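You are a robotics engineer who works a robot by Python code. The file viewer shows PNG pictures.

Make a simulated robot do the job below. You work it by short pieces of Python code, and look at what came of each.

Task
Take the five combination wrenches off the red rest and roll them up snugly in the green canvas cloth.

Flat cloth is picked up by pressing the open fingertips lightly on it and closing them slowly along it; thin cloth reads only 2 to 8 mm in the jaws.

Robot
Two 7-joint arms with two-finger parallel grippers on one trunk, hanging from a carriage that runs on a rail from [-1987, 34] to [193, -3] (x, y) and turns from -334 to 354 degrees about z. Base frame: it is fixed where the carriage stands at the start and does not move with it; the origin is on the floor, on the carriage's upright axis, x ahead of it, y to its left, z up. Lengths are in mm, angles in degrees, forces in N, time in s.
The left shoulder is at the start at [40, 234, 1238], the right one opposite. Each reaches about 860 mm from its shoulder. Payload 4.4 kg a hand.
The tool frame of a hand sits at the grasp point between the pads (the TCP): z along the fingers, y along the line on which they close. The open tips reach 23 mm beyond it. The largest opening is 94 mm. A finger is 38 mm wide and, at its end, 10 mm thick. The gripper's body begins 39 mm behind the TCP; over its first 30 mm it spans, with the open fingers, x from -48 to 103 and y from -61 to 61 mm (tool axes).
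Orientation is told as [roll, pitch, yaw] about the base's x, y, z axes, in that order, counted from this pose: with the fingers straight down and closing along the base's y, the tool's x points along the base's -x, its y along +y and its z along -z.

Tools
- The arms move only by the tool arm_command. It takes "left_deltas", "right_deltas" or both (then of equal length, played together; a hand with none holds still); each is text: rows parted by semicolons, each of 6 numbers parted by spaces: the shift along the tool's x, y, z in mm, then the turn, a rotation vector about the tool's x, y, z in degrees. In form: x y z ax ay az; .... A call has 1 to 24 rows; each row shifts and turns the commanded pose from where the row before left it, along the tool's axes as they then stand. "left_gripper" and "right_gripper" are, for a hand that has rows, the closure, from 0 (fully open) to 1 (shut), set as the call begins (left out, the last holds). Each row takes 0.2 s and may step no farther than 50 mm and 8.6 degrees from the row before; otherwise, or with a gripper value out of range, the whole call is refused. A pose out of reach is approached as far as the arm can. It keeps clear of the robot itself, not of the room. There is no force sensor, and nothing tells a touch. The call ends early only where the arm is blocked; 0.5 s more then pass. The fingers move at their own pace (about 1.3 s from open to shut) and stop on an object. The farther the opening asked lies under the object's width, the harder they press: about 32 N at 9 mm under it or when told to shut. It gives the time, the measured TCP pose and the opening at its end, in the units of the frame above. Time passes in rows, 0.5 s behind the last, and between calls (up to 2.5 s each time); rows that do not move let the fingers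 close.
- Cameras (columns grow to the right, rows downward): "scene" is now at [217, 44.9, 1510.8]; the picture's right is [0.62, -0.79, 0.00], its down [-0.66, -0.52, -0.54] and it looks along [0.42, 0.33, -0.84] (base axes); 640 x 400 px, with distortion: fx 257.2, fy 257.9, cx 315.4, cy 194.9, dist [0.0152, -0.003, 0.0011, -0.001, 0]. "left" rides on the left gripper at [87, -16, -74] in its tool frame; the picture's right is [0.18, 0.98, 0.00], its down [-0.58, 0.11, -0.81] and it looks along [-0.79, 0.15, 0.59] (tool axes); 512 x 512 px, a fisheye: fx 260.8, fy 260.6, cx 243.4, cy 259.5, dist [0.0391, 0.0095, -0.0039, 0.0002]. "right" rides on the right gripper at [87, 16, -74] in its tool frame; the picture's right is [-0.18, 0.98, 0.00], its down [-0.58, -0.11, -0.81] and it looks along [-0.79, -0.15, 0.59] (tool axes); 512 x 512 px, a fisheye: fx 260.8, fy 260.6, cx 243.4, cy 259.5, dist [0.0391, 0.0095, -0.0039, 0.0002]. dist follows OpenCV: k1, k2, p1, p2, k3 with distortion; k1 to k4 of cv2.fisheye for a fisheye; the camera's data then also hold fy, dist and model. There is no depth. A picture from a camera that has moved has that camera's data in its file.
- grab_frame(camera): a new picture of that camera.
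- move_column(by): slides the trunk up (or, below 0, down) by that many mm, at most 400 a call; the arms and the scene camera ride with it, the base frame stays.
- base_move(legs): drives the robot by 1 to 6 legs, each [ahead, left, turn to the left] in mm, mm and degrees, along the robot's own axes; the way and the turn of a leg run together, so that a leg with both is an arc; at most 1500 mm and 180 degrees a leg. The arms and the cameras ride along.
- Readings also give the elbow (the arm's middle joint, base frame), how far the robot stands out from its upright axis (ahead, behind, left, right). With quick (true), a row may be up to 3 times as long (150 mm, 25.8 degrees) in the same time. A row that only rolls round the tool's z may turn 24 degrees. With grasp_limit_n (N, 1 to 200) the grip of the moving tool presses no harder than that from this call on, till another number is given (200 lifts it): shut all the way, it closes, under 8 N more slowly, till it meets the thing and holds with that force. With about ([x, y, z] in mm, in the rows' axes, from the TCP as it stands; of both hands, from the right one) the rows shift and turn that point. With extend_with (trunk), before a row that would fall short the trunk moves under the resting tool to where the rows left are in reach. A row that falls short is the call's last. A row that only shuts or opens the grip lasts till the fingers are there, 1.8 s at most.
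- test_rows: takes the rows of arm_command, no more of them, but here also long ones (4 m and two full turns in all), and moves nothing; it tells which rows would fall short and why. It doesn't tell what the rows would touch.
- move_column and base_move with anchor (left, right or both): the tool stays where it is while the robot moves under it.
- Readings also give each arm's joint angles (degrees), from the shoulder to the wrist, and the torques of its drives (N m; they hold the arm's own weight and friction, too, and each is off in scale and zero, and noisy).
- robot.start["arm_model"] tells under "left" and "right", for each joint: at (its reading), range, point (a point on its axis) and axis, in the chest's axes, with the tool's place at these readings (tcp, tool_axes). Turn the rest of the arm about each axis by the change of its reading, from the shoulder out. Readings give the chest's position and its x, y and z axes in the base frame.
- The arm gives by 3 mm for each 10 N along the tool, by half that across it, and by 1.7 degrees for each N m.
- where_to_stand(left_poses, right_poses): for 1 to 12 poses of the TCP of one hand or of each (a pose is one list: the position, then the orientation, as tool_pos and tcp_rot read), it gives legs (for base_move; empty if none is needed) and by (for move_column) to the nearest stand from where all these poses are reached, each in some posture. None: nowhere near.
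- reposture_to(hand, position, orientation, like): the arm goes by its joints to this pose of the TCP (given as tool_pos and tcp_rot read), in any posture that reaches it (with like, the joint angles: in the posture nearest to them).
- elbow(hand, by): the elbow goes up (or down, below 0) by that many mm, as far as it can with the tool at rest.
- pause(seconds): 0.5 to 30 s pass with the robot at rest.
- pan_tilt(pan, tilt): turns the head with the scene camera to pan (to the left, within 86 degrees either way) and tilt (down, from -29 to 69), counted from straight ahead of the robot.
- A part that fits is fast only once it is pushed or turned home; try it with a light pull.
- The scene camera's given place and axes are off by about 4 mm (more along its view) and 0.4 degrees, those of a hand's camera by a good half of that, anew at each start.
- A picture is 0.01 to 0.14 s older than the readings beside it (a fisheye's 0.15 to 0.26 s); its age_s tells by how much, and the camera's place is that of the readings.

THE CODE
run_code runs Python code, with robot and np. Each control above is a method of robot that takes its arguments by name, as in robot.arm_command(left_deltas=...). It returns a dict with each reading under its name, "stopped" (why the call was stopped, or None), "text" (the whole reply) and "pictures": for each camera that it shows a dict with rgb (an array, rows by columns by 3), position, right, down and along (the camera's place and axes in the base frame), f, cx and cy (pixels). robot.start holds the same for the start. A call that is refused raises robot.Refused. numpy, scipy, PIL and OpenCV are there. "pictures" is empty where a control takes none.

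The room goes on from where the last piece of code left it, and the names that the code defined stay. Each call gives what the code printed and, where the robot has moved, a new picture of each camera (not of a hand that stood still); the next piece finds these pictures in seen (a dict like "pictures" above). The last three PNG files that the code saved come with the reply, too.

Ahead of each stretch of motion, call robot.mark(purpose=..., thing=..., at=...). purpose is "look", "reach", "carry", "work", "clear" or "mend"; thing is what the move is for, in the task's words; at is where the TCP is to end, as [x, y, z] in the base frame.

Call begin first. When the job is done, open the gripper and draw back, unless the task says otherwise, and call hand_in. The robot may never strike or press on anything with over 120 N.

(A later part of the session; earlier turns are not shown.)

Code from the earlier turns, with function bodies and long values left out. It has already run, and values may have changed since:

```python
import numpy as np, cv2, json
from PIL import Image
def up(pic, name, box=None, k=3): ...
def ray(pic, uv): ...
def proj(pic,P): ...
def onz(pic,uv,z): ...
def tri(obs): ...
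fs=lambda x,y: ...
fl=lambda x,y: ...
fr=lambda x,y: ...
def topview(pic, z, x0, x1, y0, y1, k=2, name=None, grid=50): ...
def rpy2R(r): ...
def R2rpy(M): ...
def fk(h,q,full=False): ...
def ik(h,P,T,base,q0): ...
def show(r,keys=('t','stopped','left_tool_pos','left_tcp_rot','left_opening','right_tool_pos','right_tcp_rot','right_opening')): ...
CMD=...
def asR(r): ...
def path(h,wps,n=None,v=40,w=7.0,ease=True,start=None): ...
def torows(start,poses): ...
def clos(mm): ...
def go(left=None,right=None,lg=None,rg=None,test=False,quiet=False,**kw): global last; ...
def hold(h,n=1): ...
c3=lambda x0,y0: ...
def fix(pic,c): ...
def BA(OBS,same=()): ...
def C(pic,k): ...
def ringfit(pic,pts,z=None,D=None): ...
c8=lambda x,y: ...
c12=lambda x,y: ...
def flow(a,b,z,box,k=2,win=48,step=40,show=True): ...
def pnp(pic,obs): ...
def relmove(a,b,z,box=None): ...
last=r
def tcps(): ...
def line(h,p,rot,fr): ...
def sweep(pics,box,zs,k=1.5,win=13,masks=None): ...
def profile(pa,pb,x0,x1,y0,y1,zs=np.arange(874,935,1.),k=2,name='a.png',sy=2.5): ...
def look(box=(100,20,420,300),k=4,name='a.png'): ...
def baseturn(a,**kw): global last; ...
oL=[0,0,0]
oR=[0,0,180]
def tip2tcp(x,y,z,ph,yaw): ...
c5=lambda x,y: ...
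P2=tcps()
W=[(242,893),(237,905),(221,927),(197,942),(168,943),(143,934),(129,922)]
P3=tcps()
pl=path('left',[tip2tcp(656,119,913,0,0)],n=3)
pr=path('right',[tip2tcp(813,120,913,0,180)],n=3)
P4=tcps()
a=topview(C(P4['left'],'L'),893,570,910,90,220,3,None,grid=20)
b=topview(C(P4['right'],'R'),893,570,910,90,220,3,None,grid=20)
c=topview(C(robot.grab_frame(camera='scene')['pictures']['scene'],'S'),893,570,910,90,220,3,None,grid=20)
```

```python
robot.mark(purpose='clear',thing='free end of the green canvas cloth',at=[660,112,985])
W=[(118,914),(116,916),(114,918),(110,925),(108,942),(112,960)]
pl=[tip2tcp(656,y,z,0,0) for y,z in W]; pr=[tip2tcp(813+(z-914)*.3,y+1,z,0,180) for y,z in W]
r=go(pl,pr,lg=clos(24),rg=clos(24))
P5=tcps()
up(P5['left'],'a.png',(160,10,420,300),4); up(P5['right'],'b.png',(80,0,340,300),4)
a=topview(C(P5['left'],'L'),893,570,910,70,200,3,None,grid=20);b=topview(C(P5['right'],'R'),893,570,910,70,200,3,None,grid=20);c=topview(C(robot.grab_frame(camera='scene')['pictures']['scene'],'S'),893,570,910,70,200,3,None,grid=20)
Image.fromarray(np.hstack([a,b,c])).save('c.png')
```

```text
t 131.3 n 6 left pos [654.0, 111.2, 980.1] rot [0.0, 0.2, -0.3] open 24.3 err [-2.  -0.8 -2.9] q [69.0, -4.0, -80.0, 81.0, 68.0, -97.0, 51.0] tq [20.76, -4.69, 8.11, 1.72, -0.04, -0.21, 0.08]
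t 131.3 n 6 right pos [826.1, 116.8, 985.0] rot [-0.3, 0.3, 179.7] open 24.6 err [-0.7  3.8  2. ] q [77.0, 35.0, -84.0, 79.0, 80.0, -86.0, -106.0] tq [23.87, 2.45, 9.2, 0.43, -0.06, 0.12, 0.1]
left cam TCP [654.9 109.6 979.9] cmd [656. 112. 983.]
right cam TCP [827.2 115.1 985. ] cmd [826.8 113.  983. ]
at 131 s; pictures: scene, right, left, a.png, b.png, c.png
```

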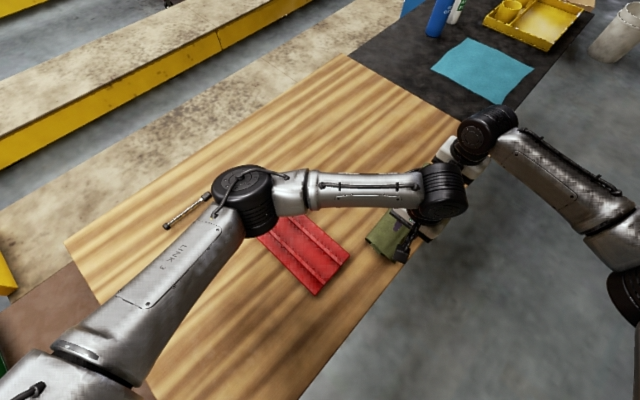

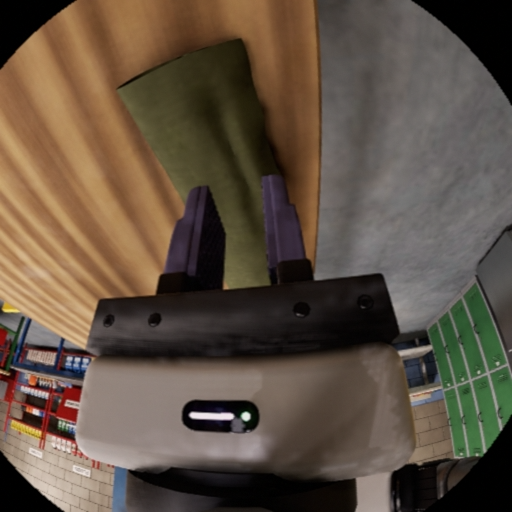

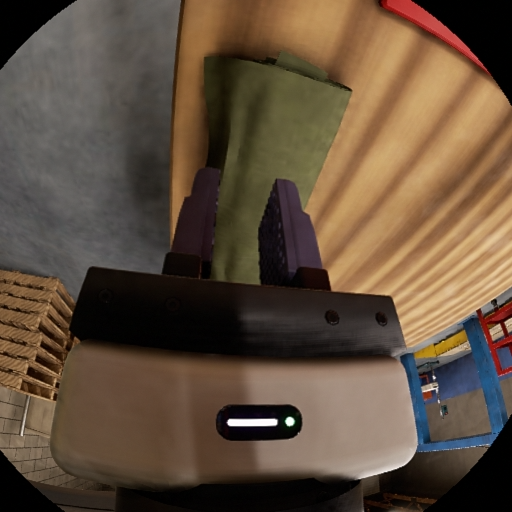

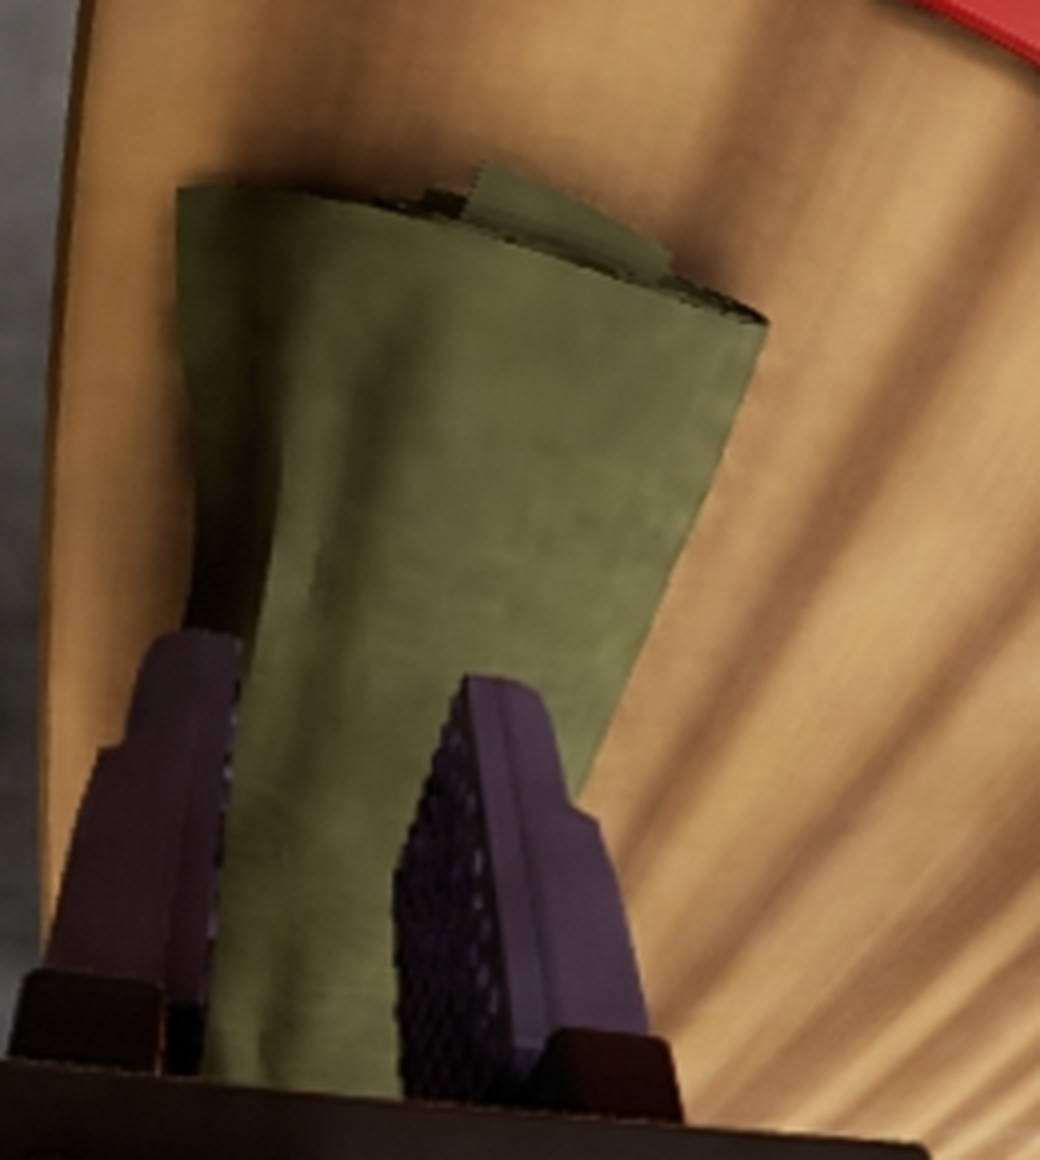

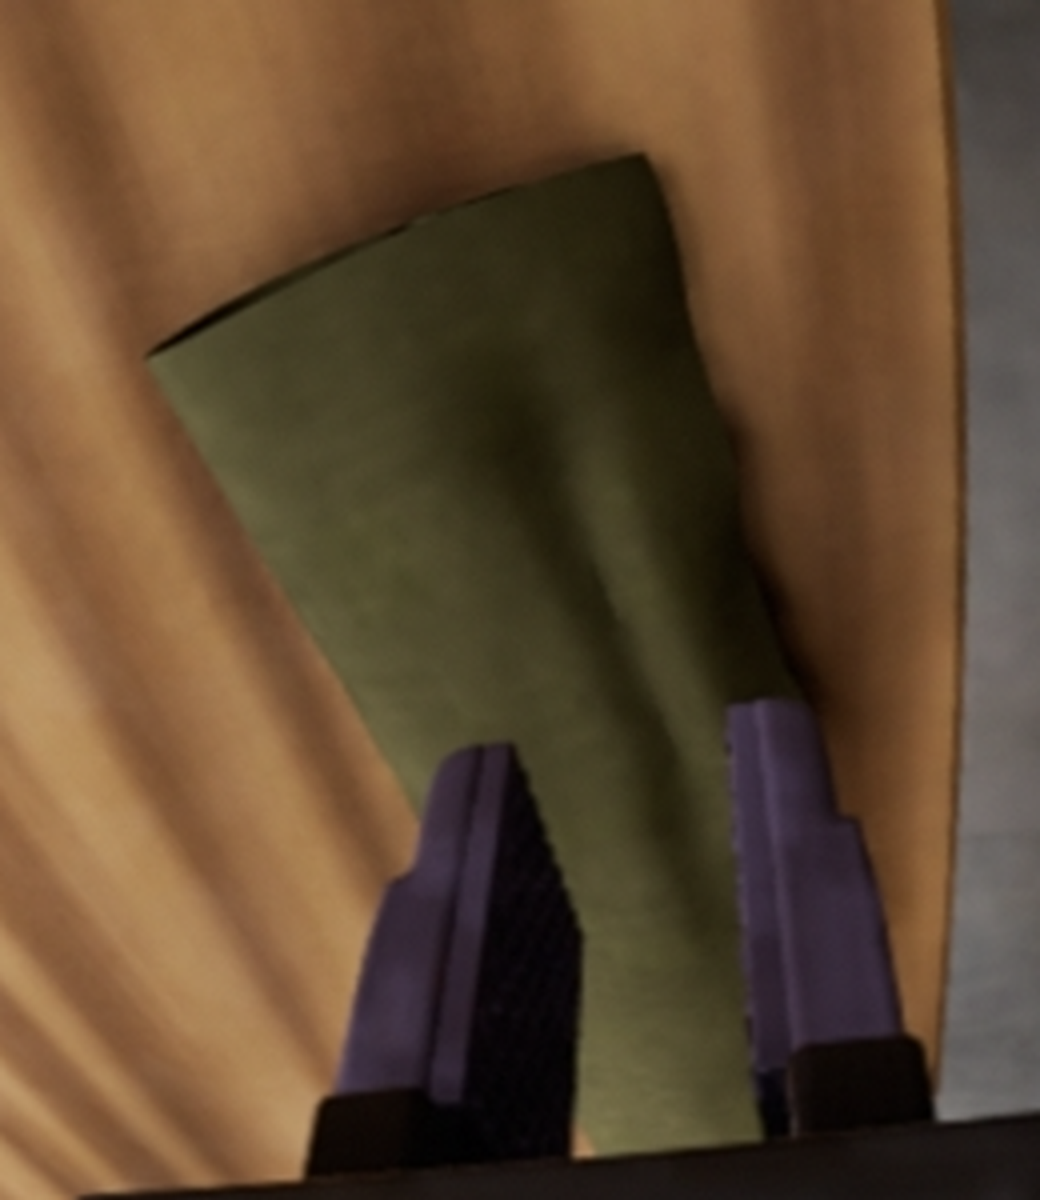

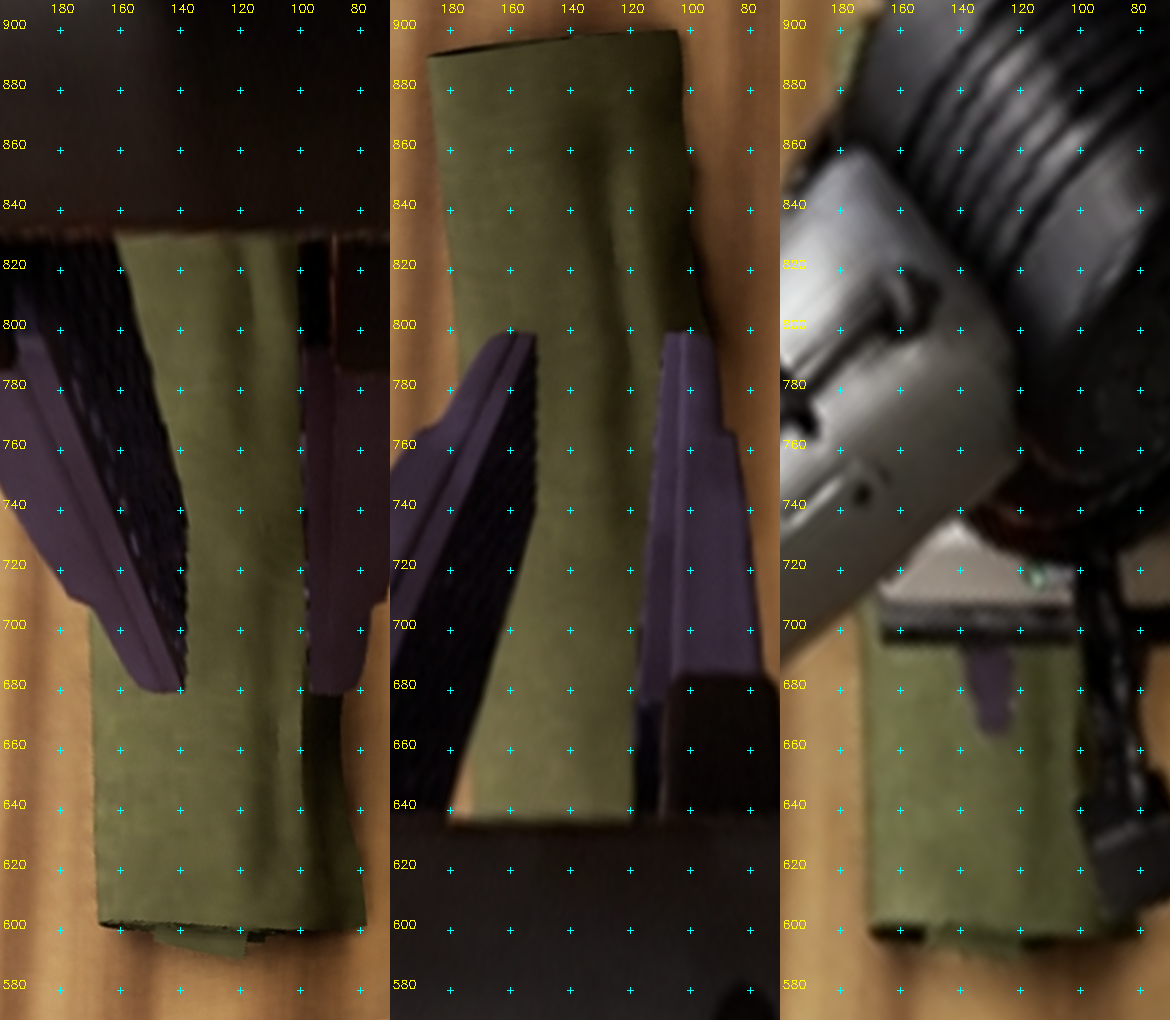

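```python
robot.mark(purpose='reach',thing='rolled green canvas cloth',at=[664,129,908])
pl=hold('left')+path('left',[([662,127,955],[0,0,2]),([664,129,935],[0,0,2])],n=5)
pr=hold('right')+path('right',[([818,134,955],[0,0,183]),([816,136,935],[0,0,183])],n=5)
go(pl,pr,test=True)
r=go(pl,pr,lg=0.0,rg=0.0)
P6=tcps()
up(P6['left'],'a.png',(100,10,420,300),4); up(P6['right'],'b.png',(80,0,400,300),4)
a=topview(C(P6['left'],'L'),886,570,910,60,210,3,None,grid=20);b=topview(C(P6['right'],'R'),886,570,910,60,210,3,None,grid=20)
Image.fromarray(np.hstack([a,b])).save('c.png')
```

```text
6 every row is in reach
t 134.5 n 6 left pos [666.1, 128.3, 936.4] rot [0.0, 0.3, 2.0] open 93.7 err [ 2.1 -0.7  1.4] q [67.0, -4.0, -83.0, 76.0, 66.0, -93.0, 49.0] tq [21.06, -4.0, 7.92, 2.4, -0.12, -0.18, 0.14]
t 134.5 n 6 right pos [816.6, 139.7, 935.8] rot [-0.2, 0.2, -177.3] open 93.7 err [0.6 3.7 0.8] q [74.0, 31.0, -86.0, 76.0, 78.0, -82.0, -108.0] tq [24.12, 2.27, 9.12, 1.3, 0.03, 0.11, 0.11]
left cam TCP [664.8 127.7 936.9] cmd [664. 129. 935.]
right cam TCP [814.6 137.9 937.5] cmd [816. 136. 935.]
at 134 s; pictures: scene, right, left, a.png, b.png, c.png
```

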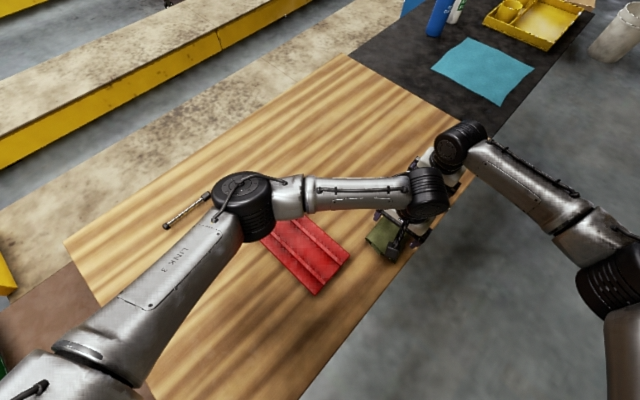

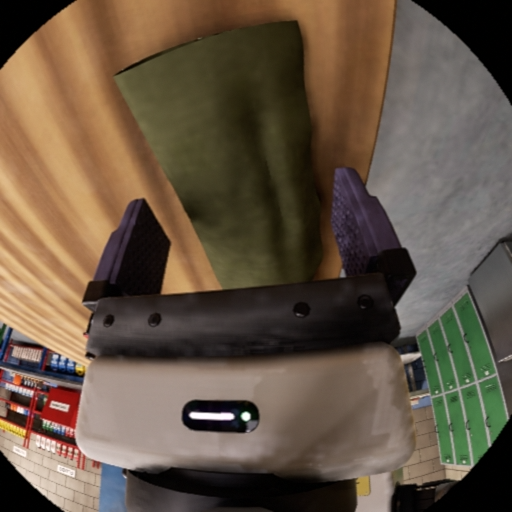

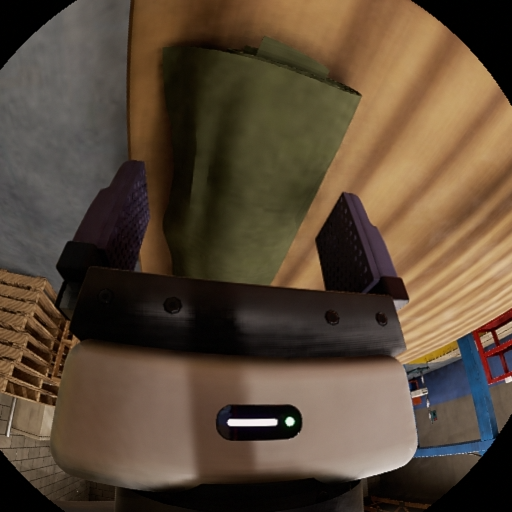

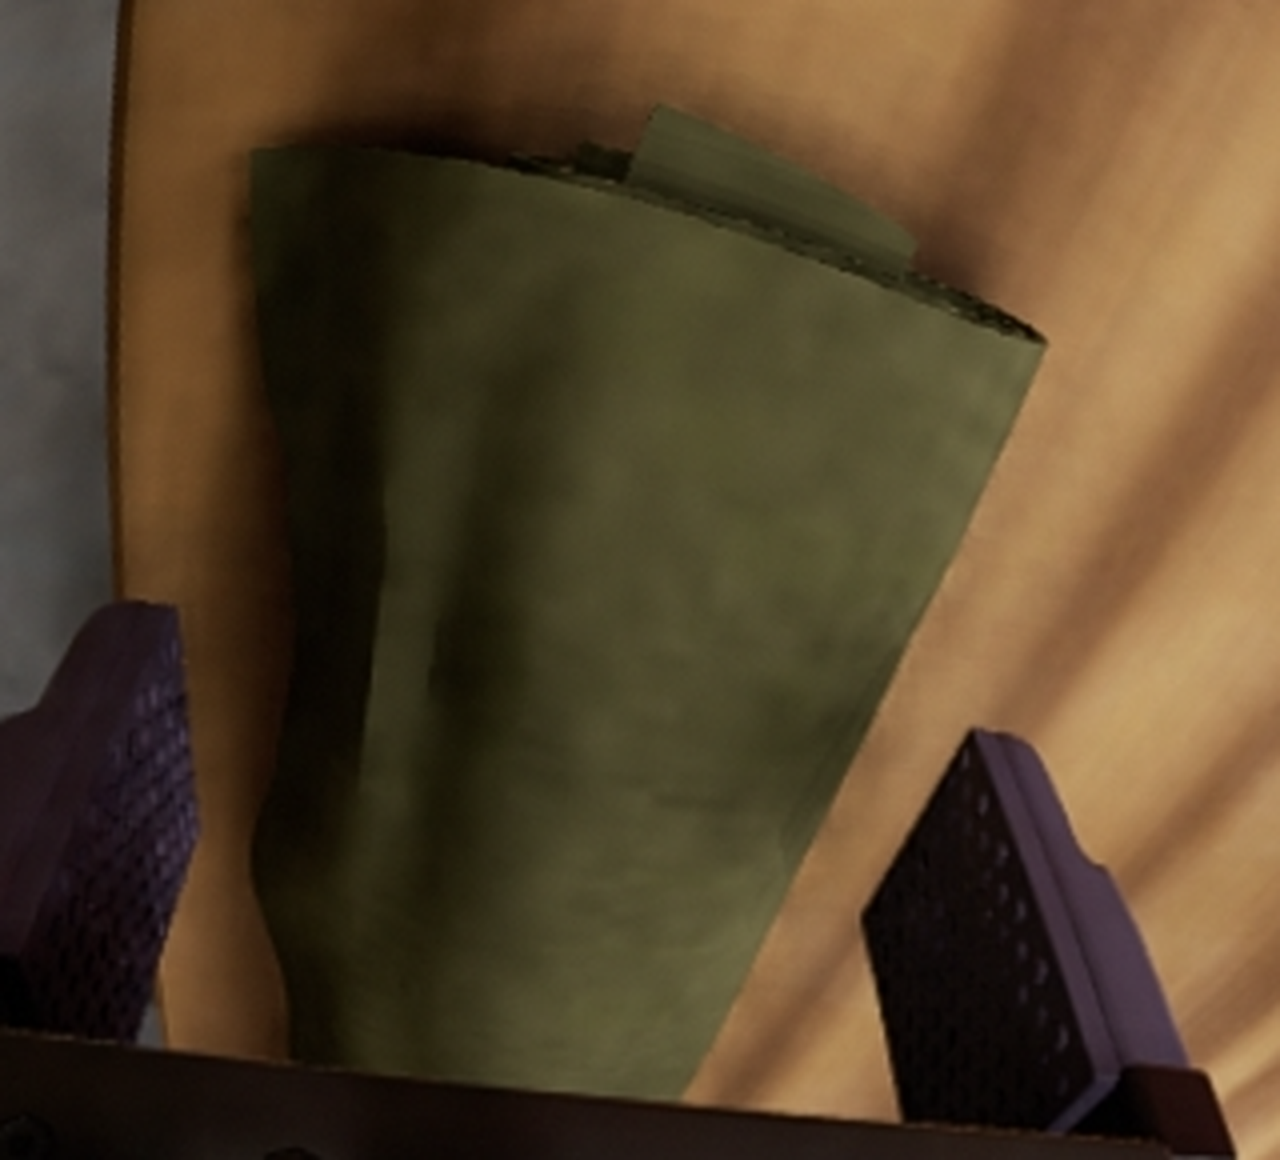

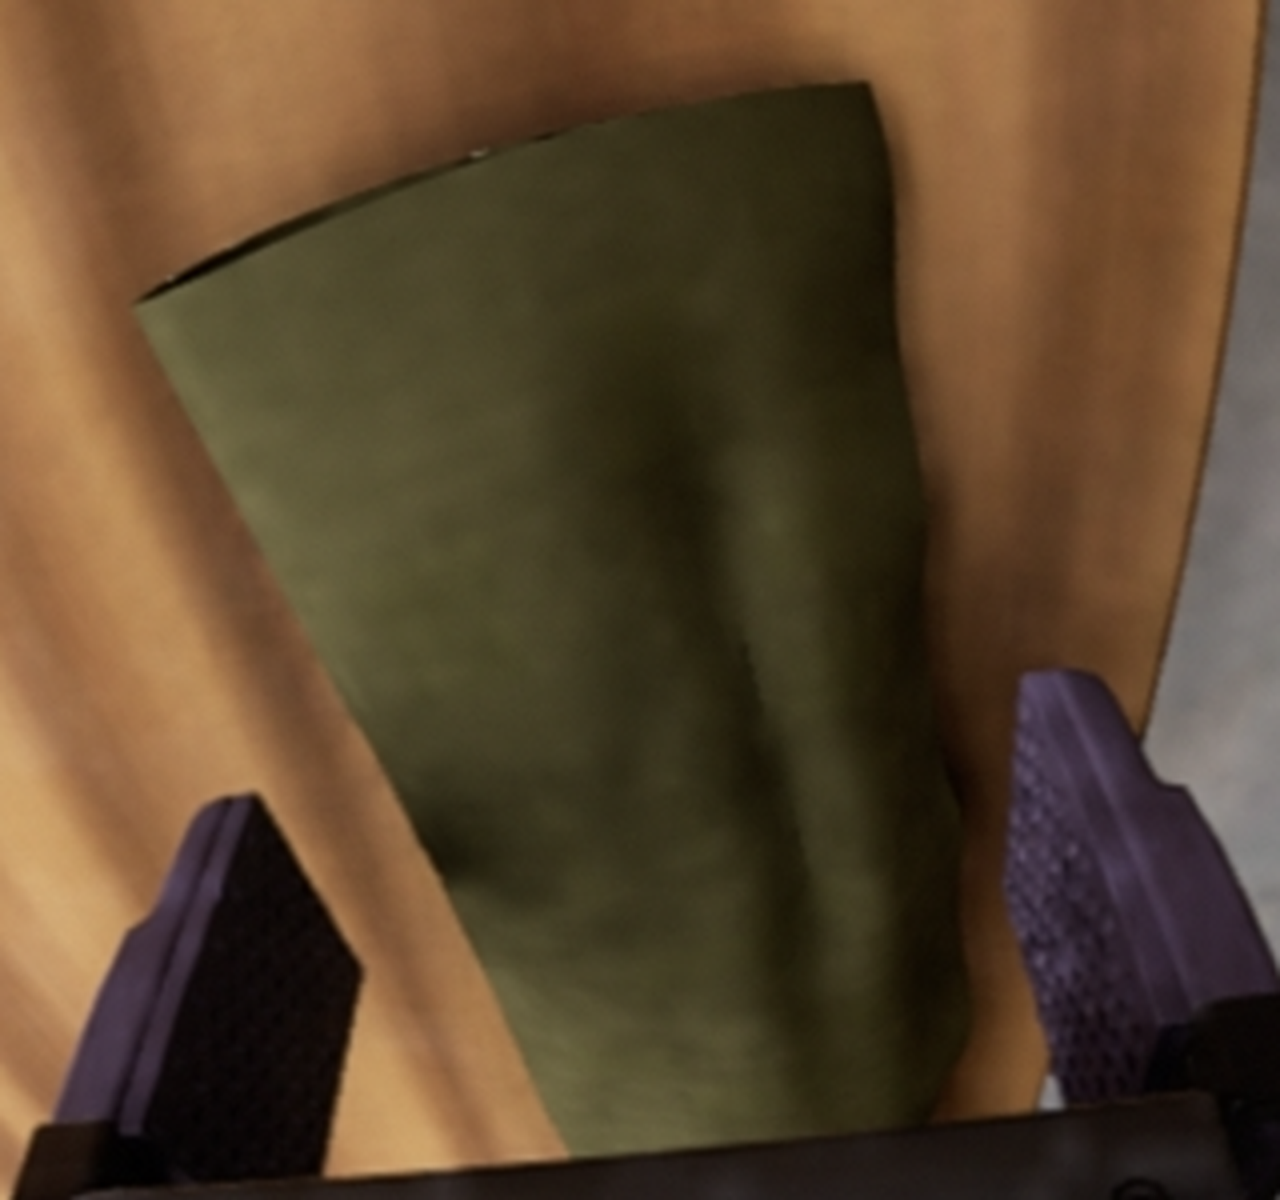

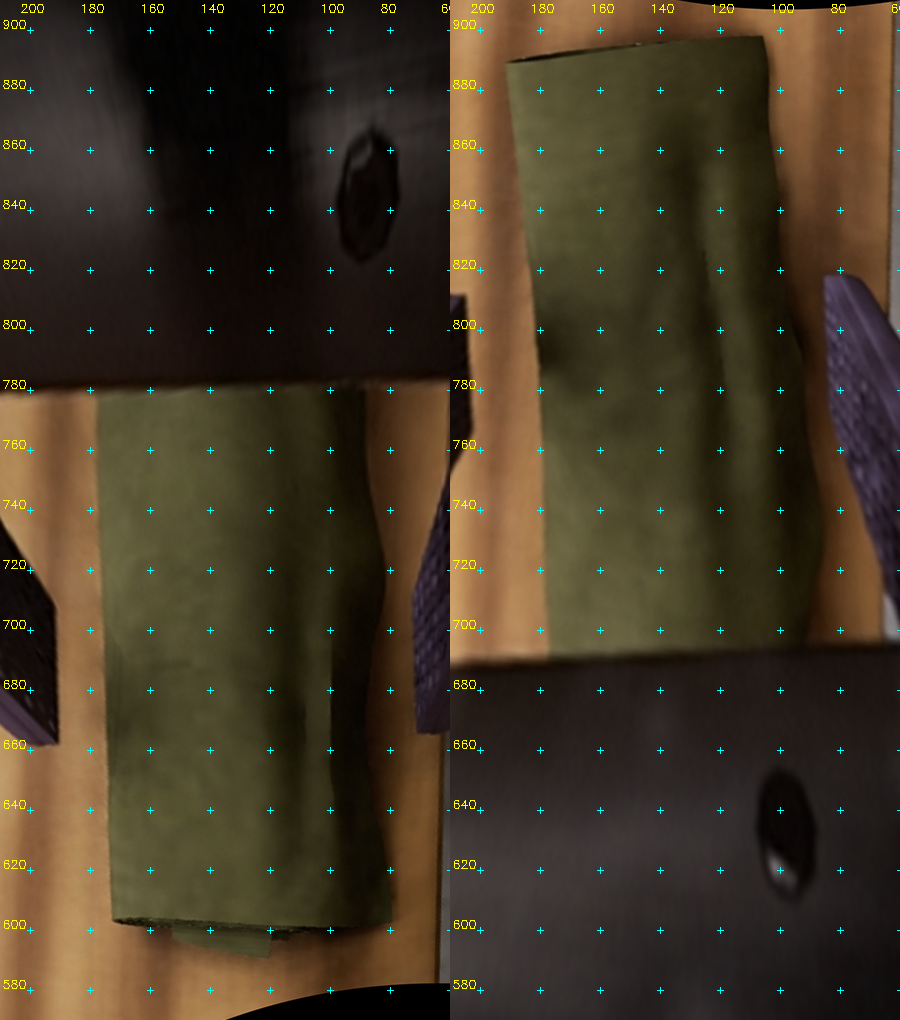

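```python
pics=tcps()
sc=robot.grab_frame(camera='scene')['pictures']['scene']
print(pics.keys())
from PIL import Image
Image.fromarray(np.concatenate([pics[k]['rgb'] for k in pics],axis=1)).save('hands.png')
Image.fromarray(sc['rgb']).resize((1280,800),Image.LANCZOS).save('scene.png')
print(CMD)
print(last['text'])
```

```text
left cam TCP [664.8 127.7 936.9] cmd [664. 129. 935.]
right cam TCP [814.6 137.9 937.5] cmd [816. 136. 935.]
dict_keys(['left', 'right'])
{'left': [array([663.99968761, 128.99970288, 934.99978181]), array([[-9.99390827e-01, -3.48994967e-02, -1.65679687e-33],
       [-3.48994967e-02,  9.99390827e-01,  7.87253219e-17],
       [ 5.19666390e-18, -1.48812984e-16, -1.00000000e+00]])], 'right': [array([816.00001056, 136.00032608, 934.99953867]), array([[ 9.98629762e-01,  5.23316100e-02, -7.65995476e-06],
       [ 5.23316100e-02, -9.98629763e-01, -2.77587781e-06],
       [-7.79472496e-06,  2.37121643e-06, -1.00000000e+00]])]}
t: 134.5
left_tool_pos: [666.1, 128.3, 936.4]
left_tcp_rot: [0.0, 0.3, 2.0]
left_opening: 93.7
left_joint angles: [67.2, -3.5, -82.8, 76.3, 66.0, -92.8, 49.1]
left_joint torques: [21.06, -4.0, 7.92, 2.4, -0.12, -0.18, 0.14]
left_elbow: [422.0, 346.2, 1095.3]
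right_tool_pos: [816.6, 139.7, 935.8]
right_tcp_rot: [-0.2, 0.2, -177.3]
right_opening: 93.7
right_joint angles: [74.5, 31.4, -86.5, 75.5, 78.1, -82.0, -107.5]
right_joint torques: [24.12, 2.27, 9.12, 1.3, 0.03, 0.11, 0.11]
right_elbow: [701.2, -164.3, 1149.9]
left joints allow a turn about the tool's z of: [220.0, -140.0]
right joints allow a turn about the tool's z of: [310.0, -60.0]
trunk travel left (down, up): [-375.0, 395.0]
robot x, y, heading: [185.4, -2.0, 30.5]
stands out: [712.0, 94.0, 295.0, 476.0]
chest position: [184.8, -4.2, 1237.2]
chest axes: [[0.8606, 0.5092, 0.0], [-0.5092, 0.8606, -0.0001], [-0.0001, 0.0, 1.0]]
head pan, tilt: [12.0, 61.9]
at 134 s; pictures: hands.png, scene.png
```

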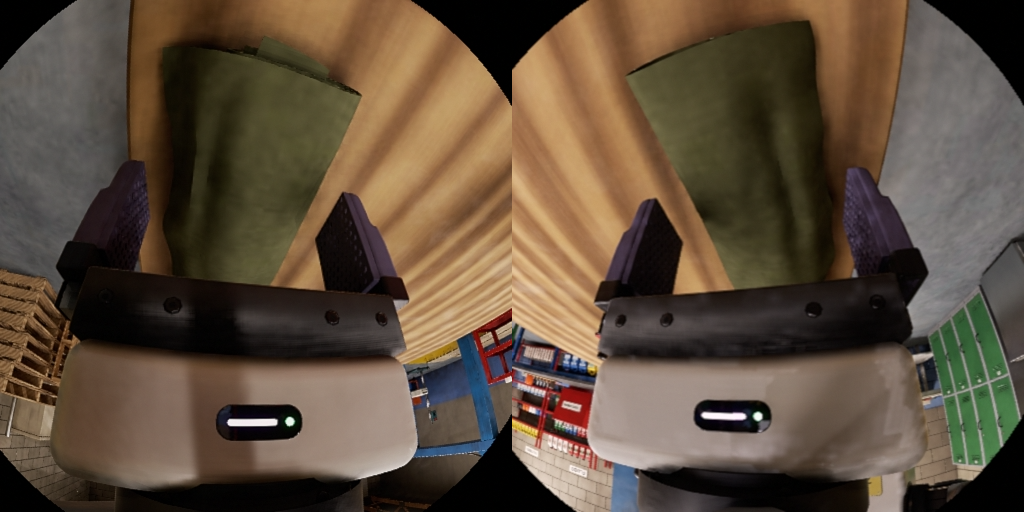

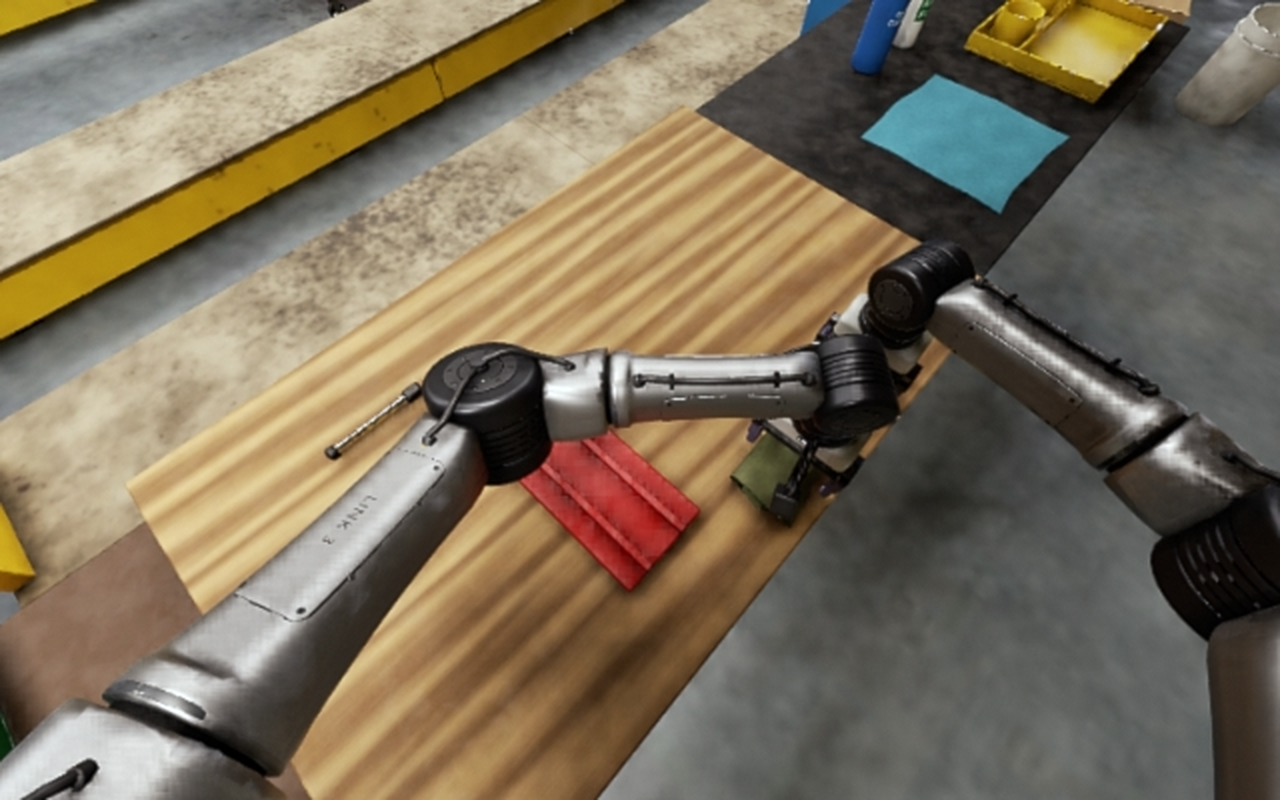

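```python
robot.mark(purpose='reach',thing='rolled green canvas cloth',at=[664,129,907])
fr=[0.35,0.75,1.0]
go(line('left',[664,129,906.5],[0,0,2],fr),line('right',[816,136,906.5],[0,0,183],fr))
```

```text
t 135.6 n 3 left pos [663.9, 128.8, 905.4] rot [0.0, 0.3, 2.0] open 93.7 err [-0.1 -0.2 -1.1] q [65.0, -4.0, -84.0, 74.0, 64.0, -90.0, 48.0] tq [21.0, -4.69, 8.07, 2.58, -0.11, -0.19, 0.18]
t 135.6 n 3 right pos [817.1, 137.6, 906.9] rot [-0.2, 0.2, -177.3] open 93.7 err [1.1 1.6 0.4] q [72.0, 30.0, -87.0, 73.0, 77.0, -80.0, -109.0] tq [24.34, 2.41, 8.89, 1.74, -0.03, 0.19, 0.11]
at 136 s; pictures: scene, right, left
```

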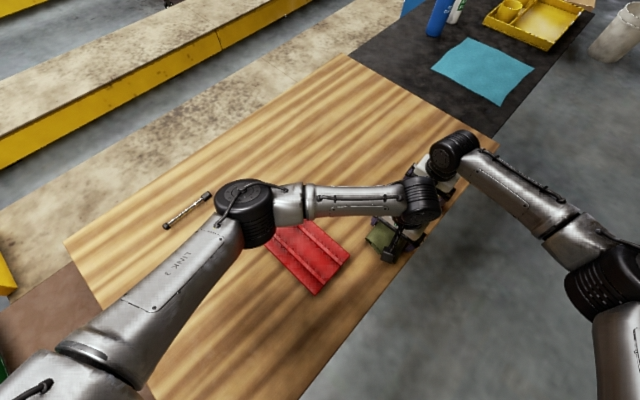

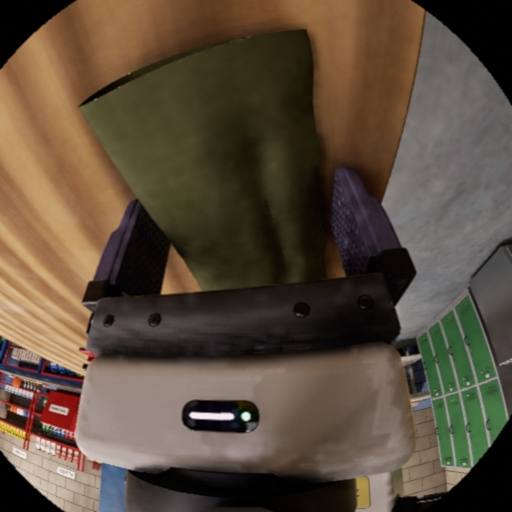

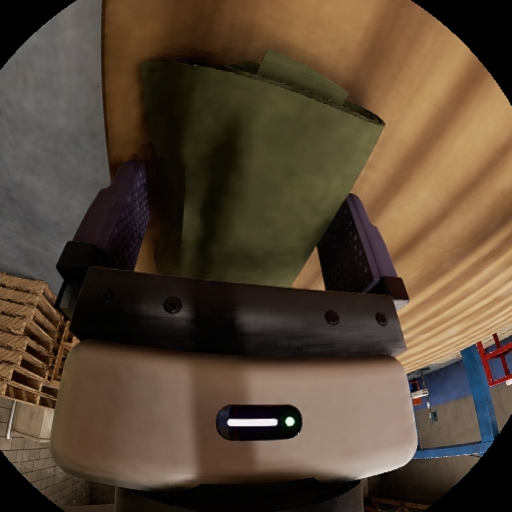

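```python
robot.mark(purpose='work',thing='rolled green canvas cloth',at=[664,143,906.5])
fr=[0.2,0.5,0.8,1,1,1,1,1]
go(line('left',[664,143,906.5],[0,0,2],fr),line('right',[816,150,906.5],[0,0,183],fr),lg=clos(25),rg=clos(25),grasp_limit_n=16)
```

```text
t 137.7 n 8 left pos [665.0, 142.7, 905.6] rot [0.2, -0.1, 1.8] open 49.6 err [ 1.  -0.3 -0.9] q [65.0, -2.0, -84.0, 75.0, 64.0, -90.0, 47.0] tq [21.03, -5.1, 7.87, 2.04, 0.05, -0.18, 0.14]
t 137.7 n 8 right pos [816.7, 151.7, 906.7] rot [-0.1, 0.2, -177.3] open 51.6 err [0.7 1.7 0.2] q [72.0, 28.0, -87.0, 71.0, 77.0, -80.0, -109.0] tq [24.1, 1.52, 7.92, 1.14, 0.0, 0.31, 0.08]
at 138 s; pictures: scene, right, left
```

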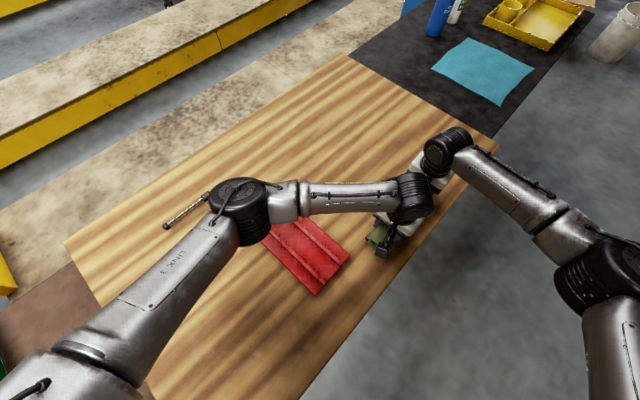

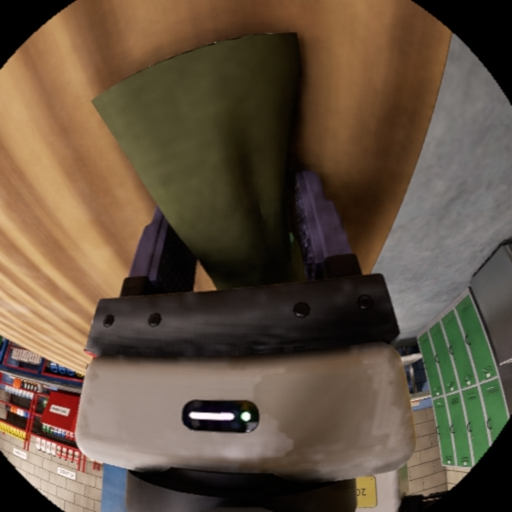

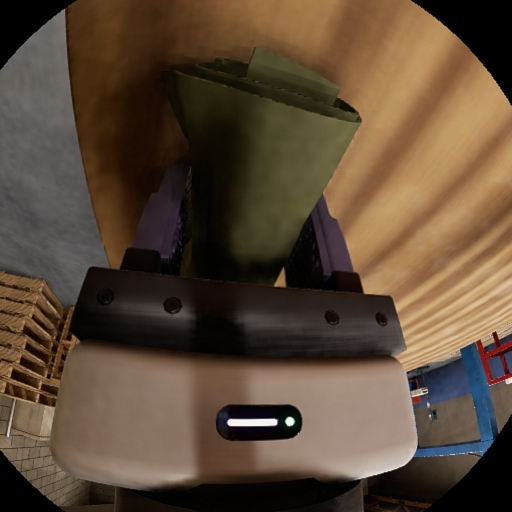

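```python
pics=tcps()
a=cv2.resize(pics['left']['rgb'][20:300,120:400],None,fx=3,fy=3,interpolation=cv2.INTER_CUBIC)
b=cv2.resize(pics['right']['rgb'][20:300,80:360],None,fx=3,fy=3,interpolation=cv2.INTER_CUBIC)
im=np.concatenate([a,b],axis=1).astype(float)
im=(255*(im/255)**0.6).astype(np.uint8)
Image.fromarray(im).save('hands.png')
r=robot.grab_frame(camera='scene'); sc=r['pictures']['scene']
print(r['text'])
up(sc,'scene.png',(340,170,460,280),8)
```

```text
left cam TCP [664.6 142.7 908.3] cmd [664.  143.  906.5]
right cam TCP [816.8 151.9 908.9] cmd [816.  150.  906.5]
taken
at 139 s; pictures: hands.png, scene.png
```

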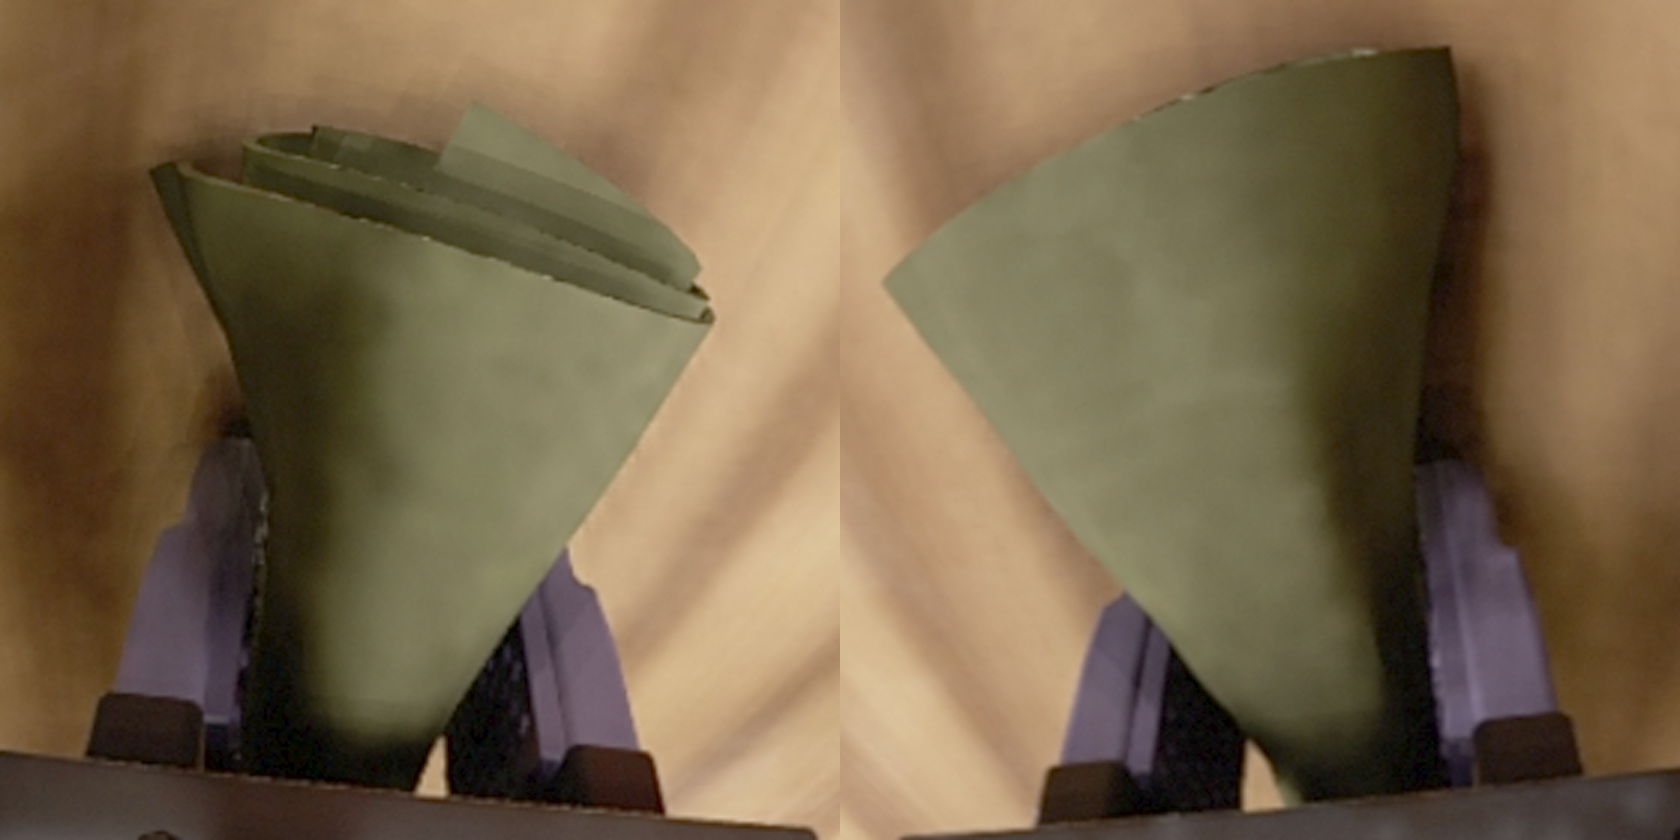

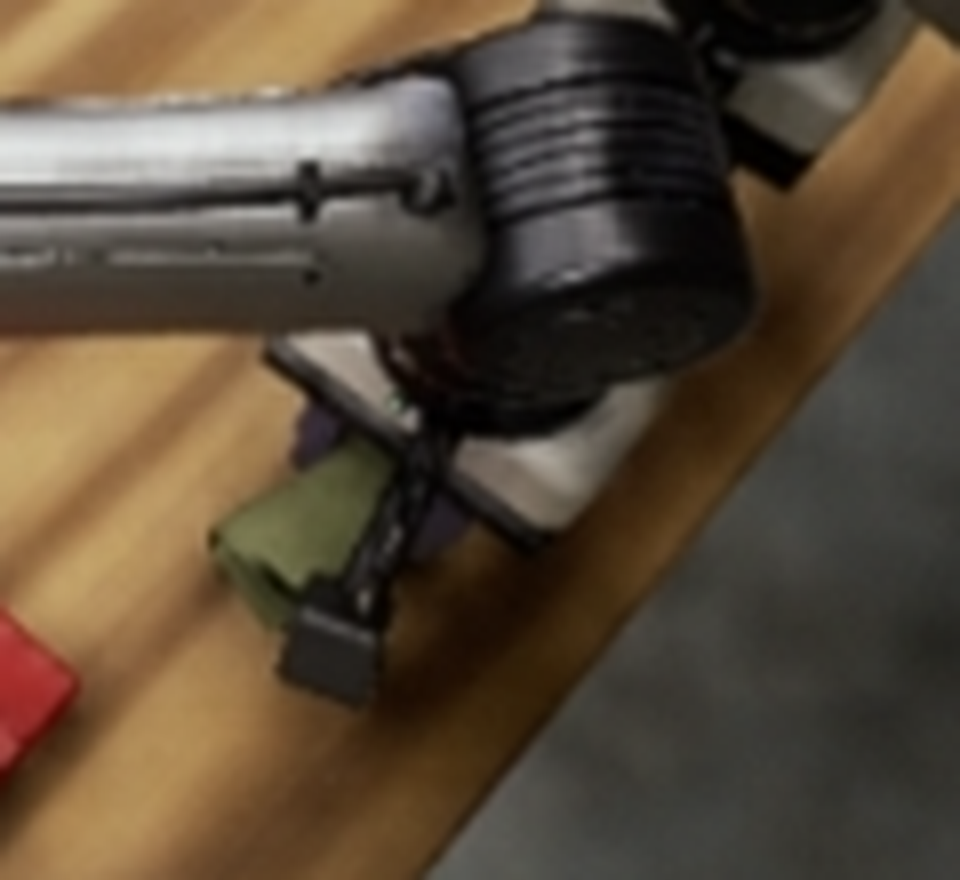

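```python
robot.mark(purpose='reach',thing='free end of the green canvas cloth',at=[664,160,945])
def seq(h,pts,rot): return [(np.array(p,float),asR(rot)) for p in pts]
dl=[(0,0),(0,0),(0,0),(0,8),(2,24),(9,35),(16,39)]
go(seq('left',[[664,143+a,906.5+b] for a,b in dl],[0,0,2]),seq('right',[[816,150+a,906.5+b] for a,b in dl],[0,0,183]),lg=clos(84),rg=clos(84))
pics=tcps()
def both(pics,name='hands.png',g=0.6):
    a=cv2.resize(pics['left']['rgb'][20:310,90:400],None,fx=3,fy=3,interpolation=cv2.INTER_CUBIC)
    b=cv2.resize(pics['right']['rgb'][20:310,90:400],None,fx=3,fy=3,interpolation=cv2.INTER_CUBIC)
    im=np.concatenate([a,b],axis=1).astype(float)
    Image.fromarray((255*(im/255)**g).astype(np.uint8)).save(name)
both(pics)
```

```text
t 141.8 n 7 left pos [664.9, 158.3, 944.9] rot [0.2, -0.2, 1.8] open 83.7 err [ 0.9 -0.7 -0.6] q [68.0, 0.0, -82.0, 79.0, 67.0, -93.0, 47.0] tq [21.79, -4.05, 7.76, 1.51, -0.01, -0.25, 0.1]
t 141.8 n 7 right pos [815.1, 166.4, 948.9] rot [0.0, 0.2, -177.0] open 84.5 err [-0.9  0.4  3.4] q [76.0, 27.0, -86.0, 71.0, 79.0, -83.0, -108.0] tq [24.98, 1.22, 9.05, 1.06, 0.15, 0.13, 0.25]
left cam TCP [663.4 157.2 944. ] cmd [664.  159.  945.5]
right cam TCP [814.4 167.7 949.6] cmd [816.  166.  945.5]
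at 142 s; pictures: scene, right, left, hands.png
```

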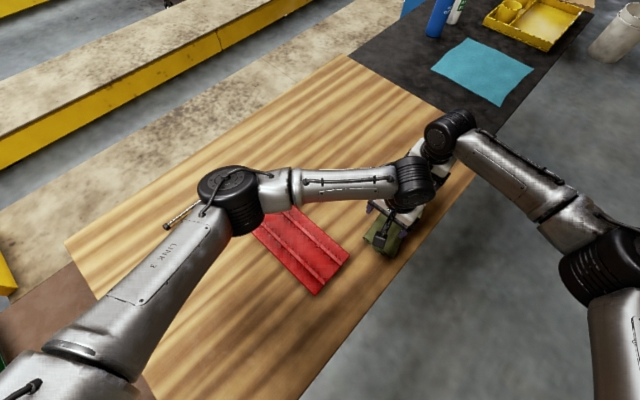

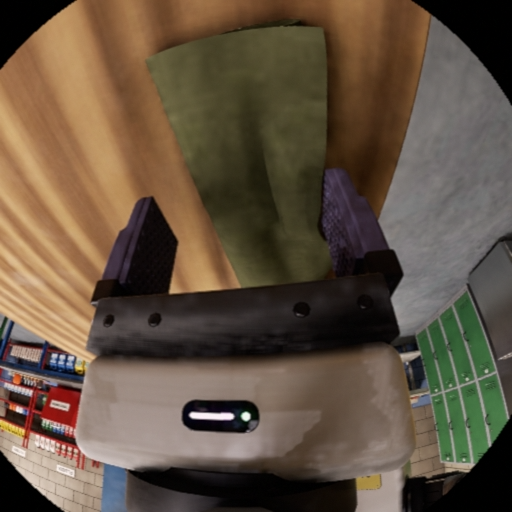

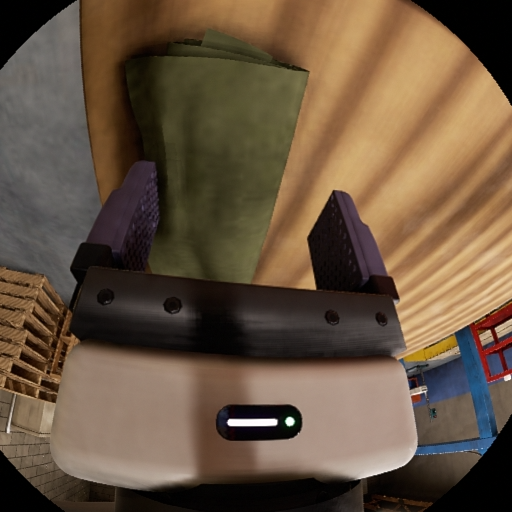

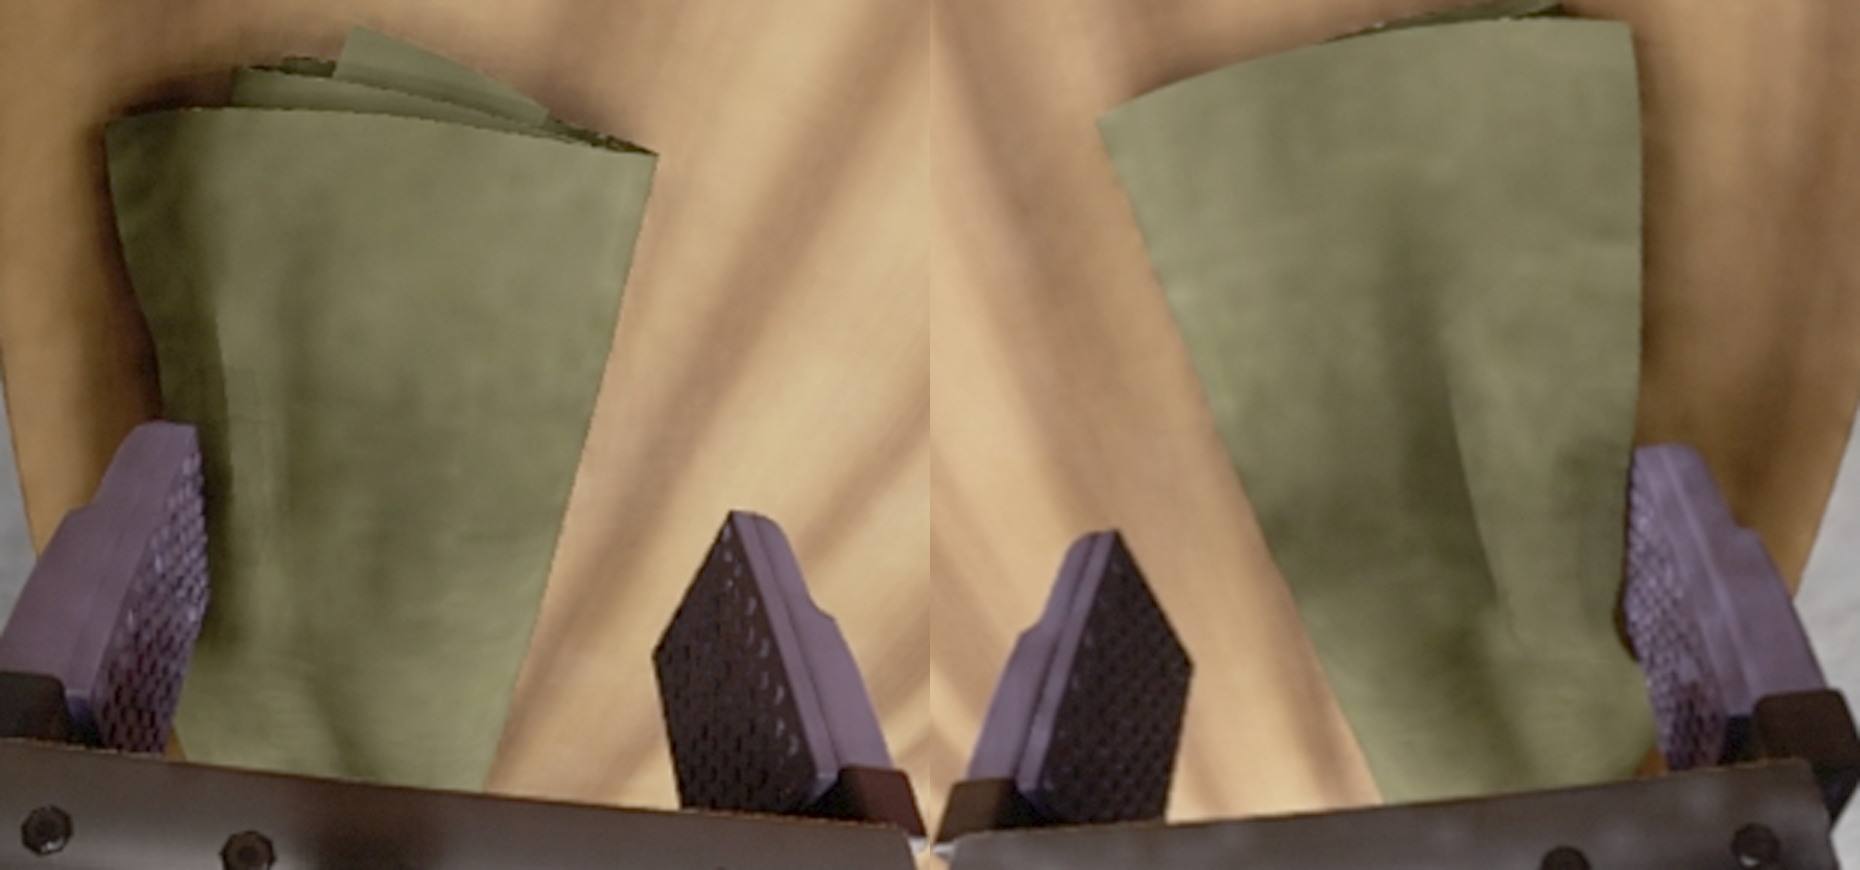

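```python
sc=robot.grab_frame(camera='scene')['pictures']['scene']
im=cv2.resize(sc['rgb'][190:270,350:430],None,fx=11,fy=11,interpolation=cv2.INTER_CUBIC).astype(float)
Image.fromarray((255*(im/255)**0.7).astype(np.uint8)).save('scene.png')
L=C(pics['left'],'L'); Rr=C(pics['right'],'R')
a=topview(L,890,570,740,60,220,4,grid=20); b=topview(Rr,890,750,920,60,220,4,grid=20)
Image.fromarray((255*(np.concatenate([a,b],1)/255.)**0.7).astype(np.uint8)).save('top.png')
```

```text
at 142 s; pictures: scene.png, top.png
```

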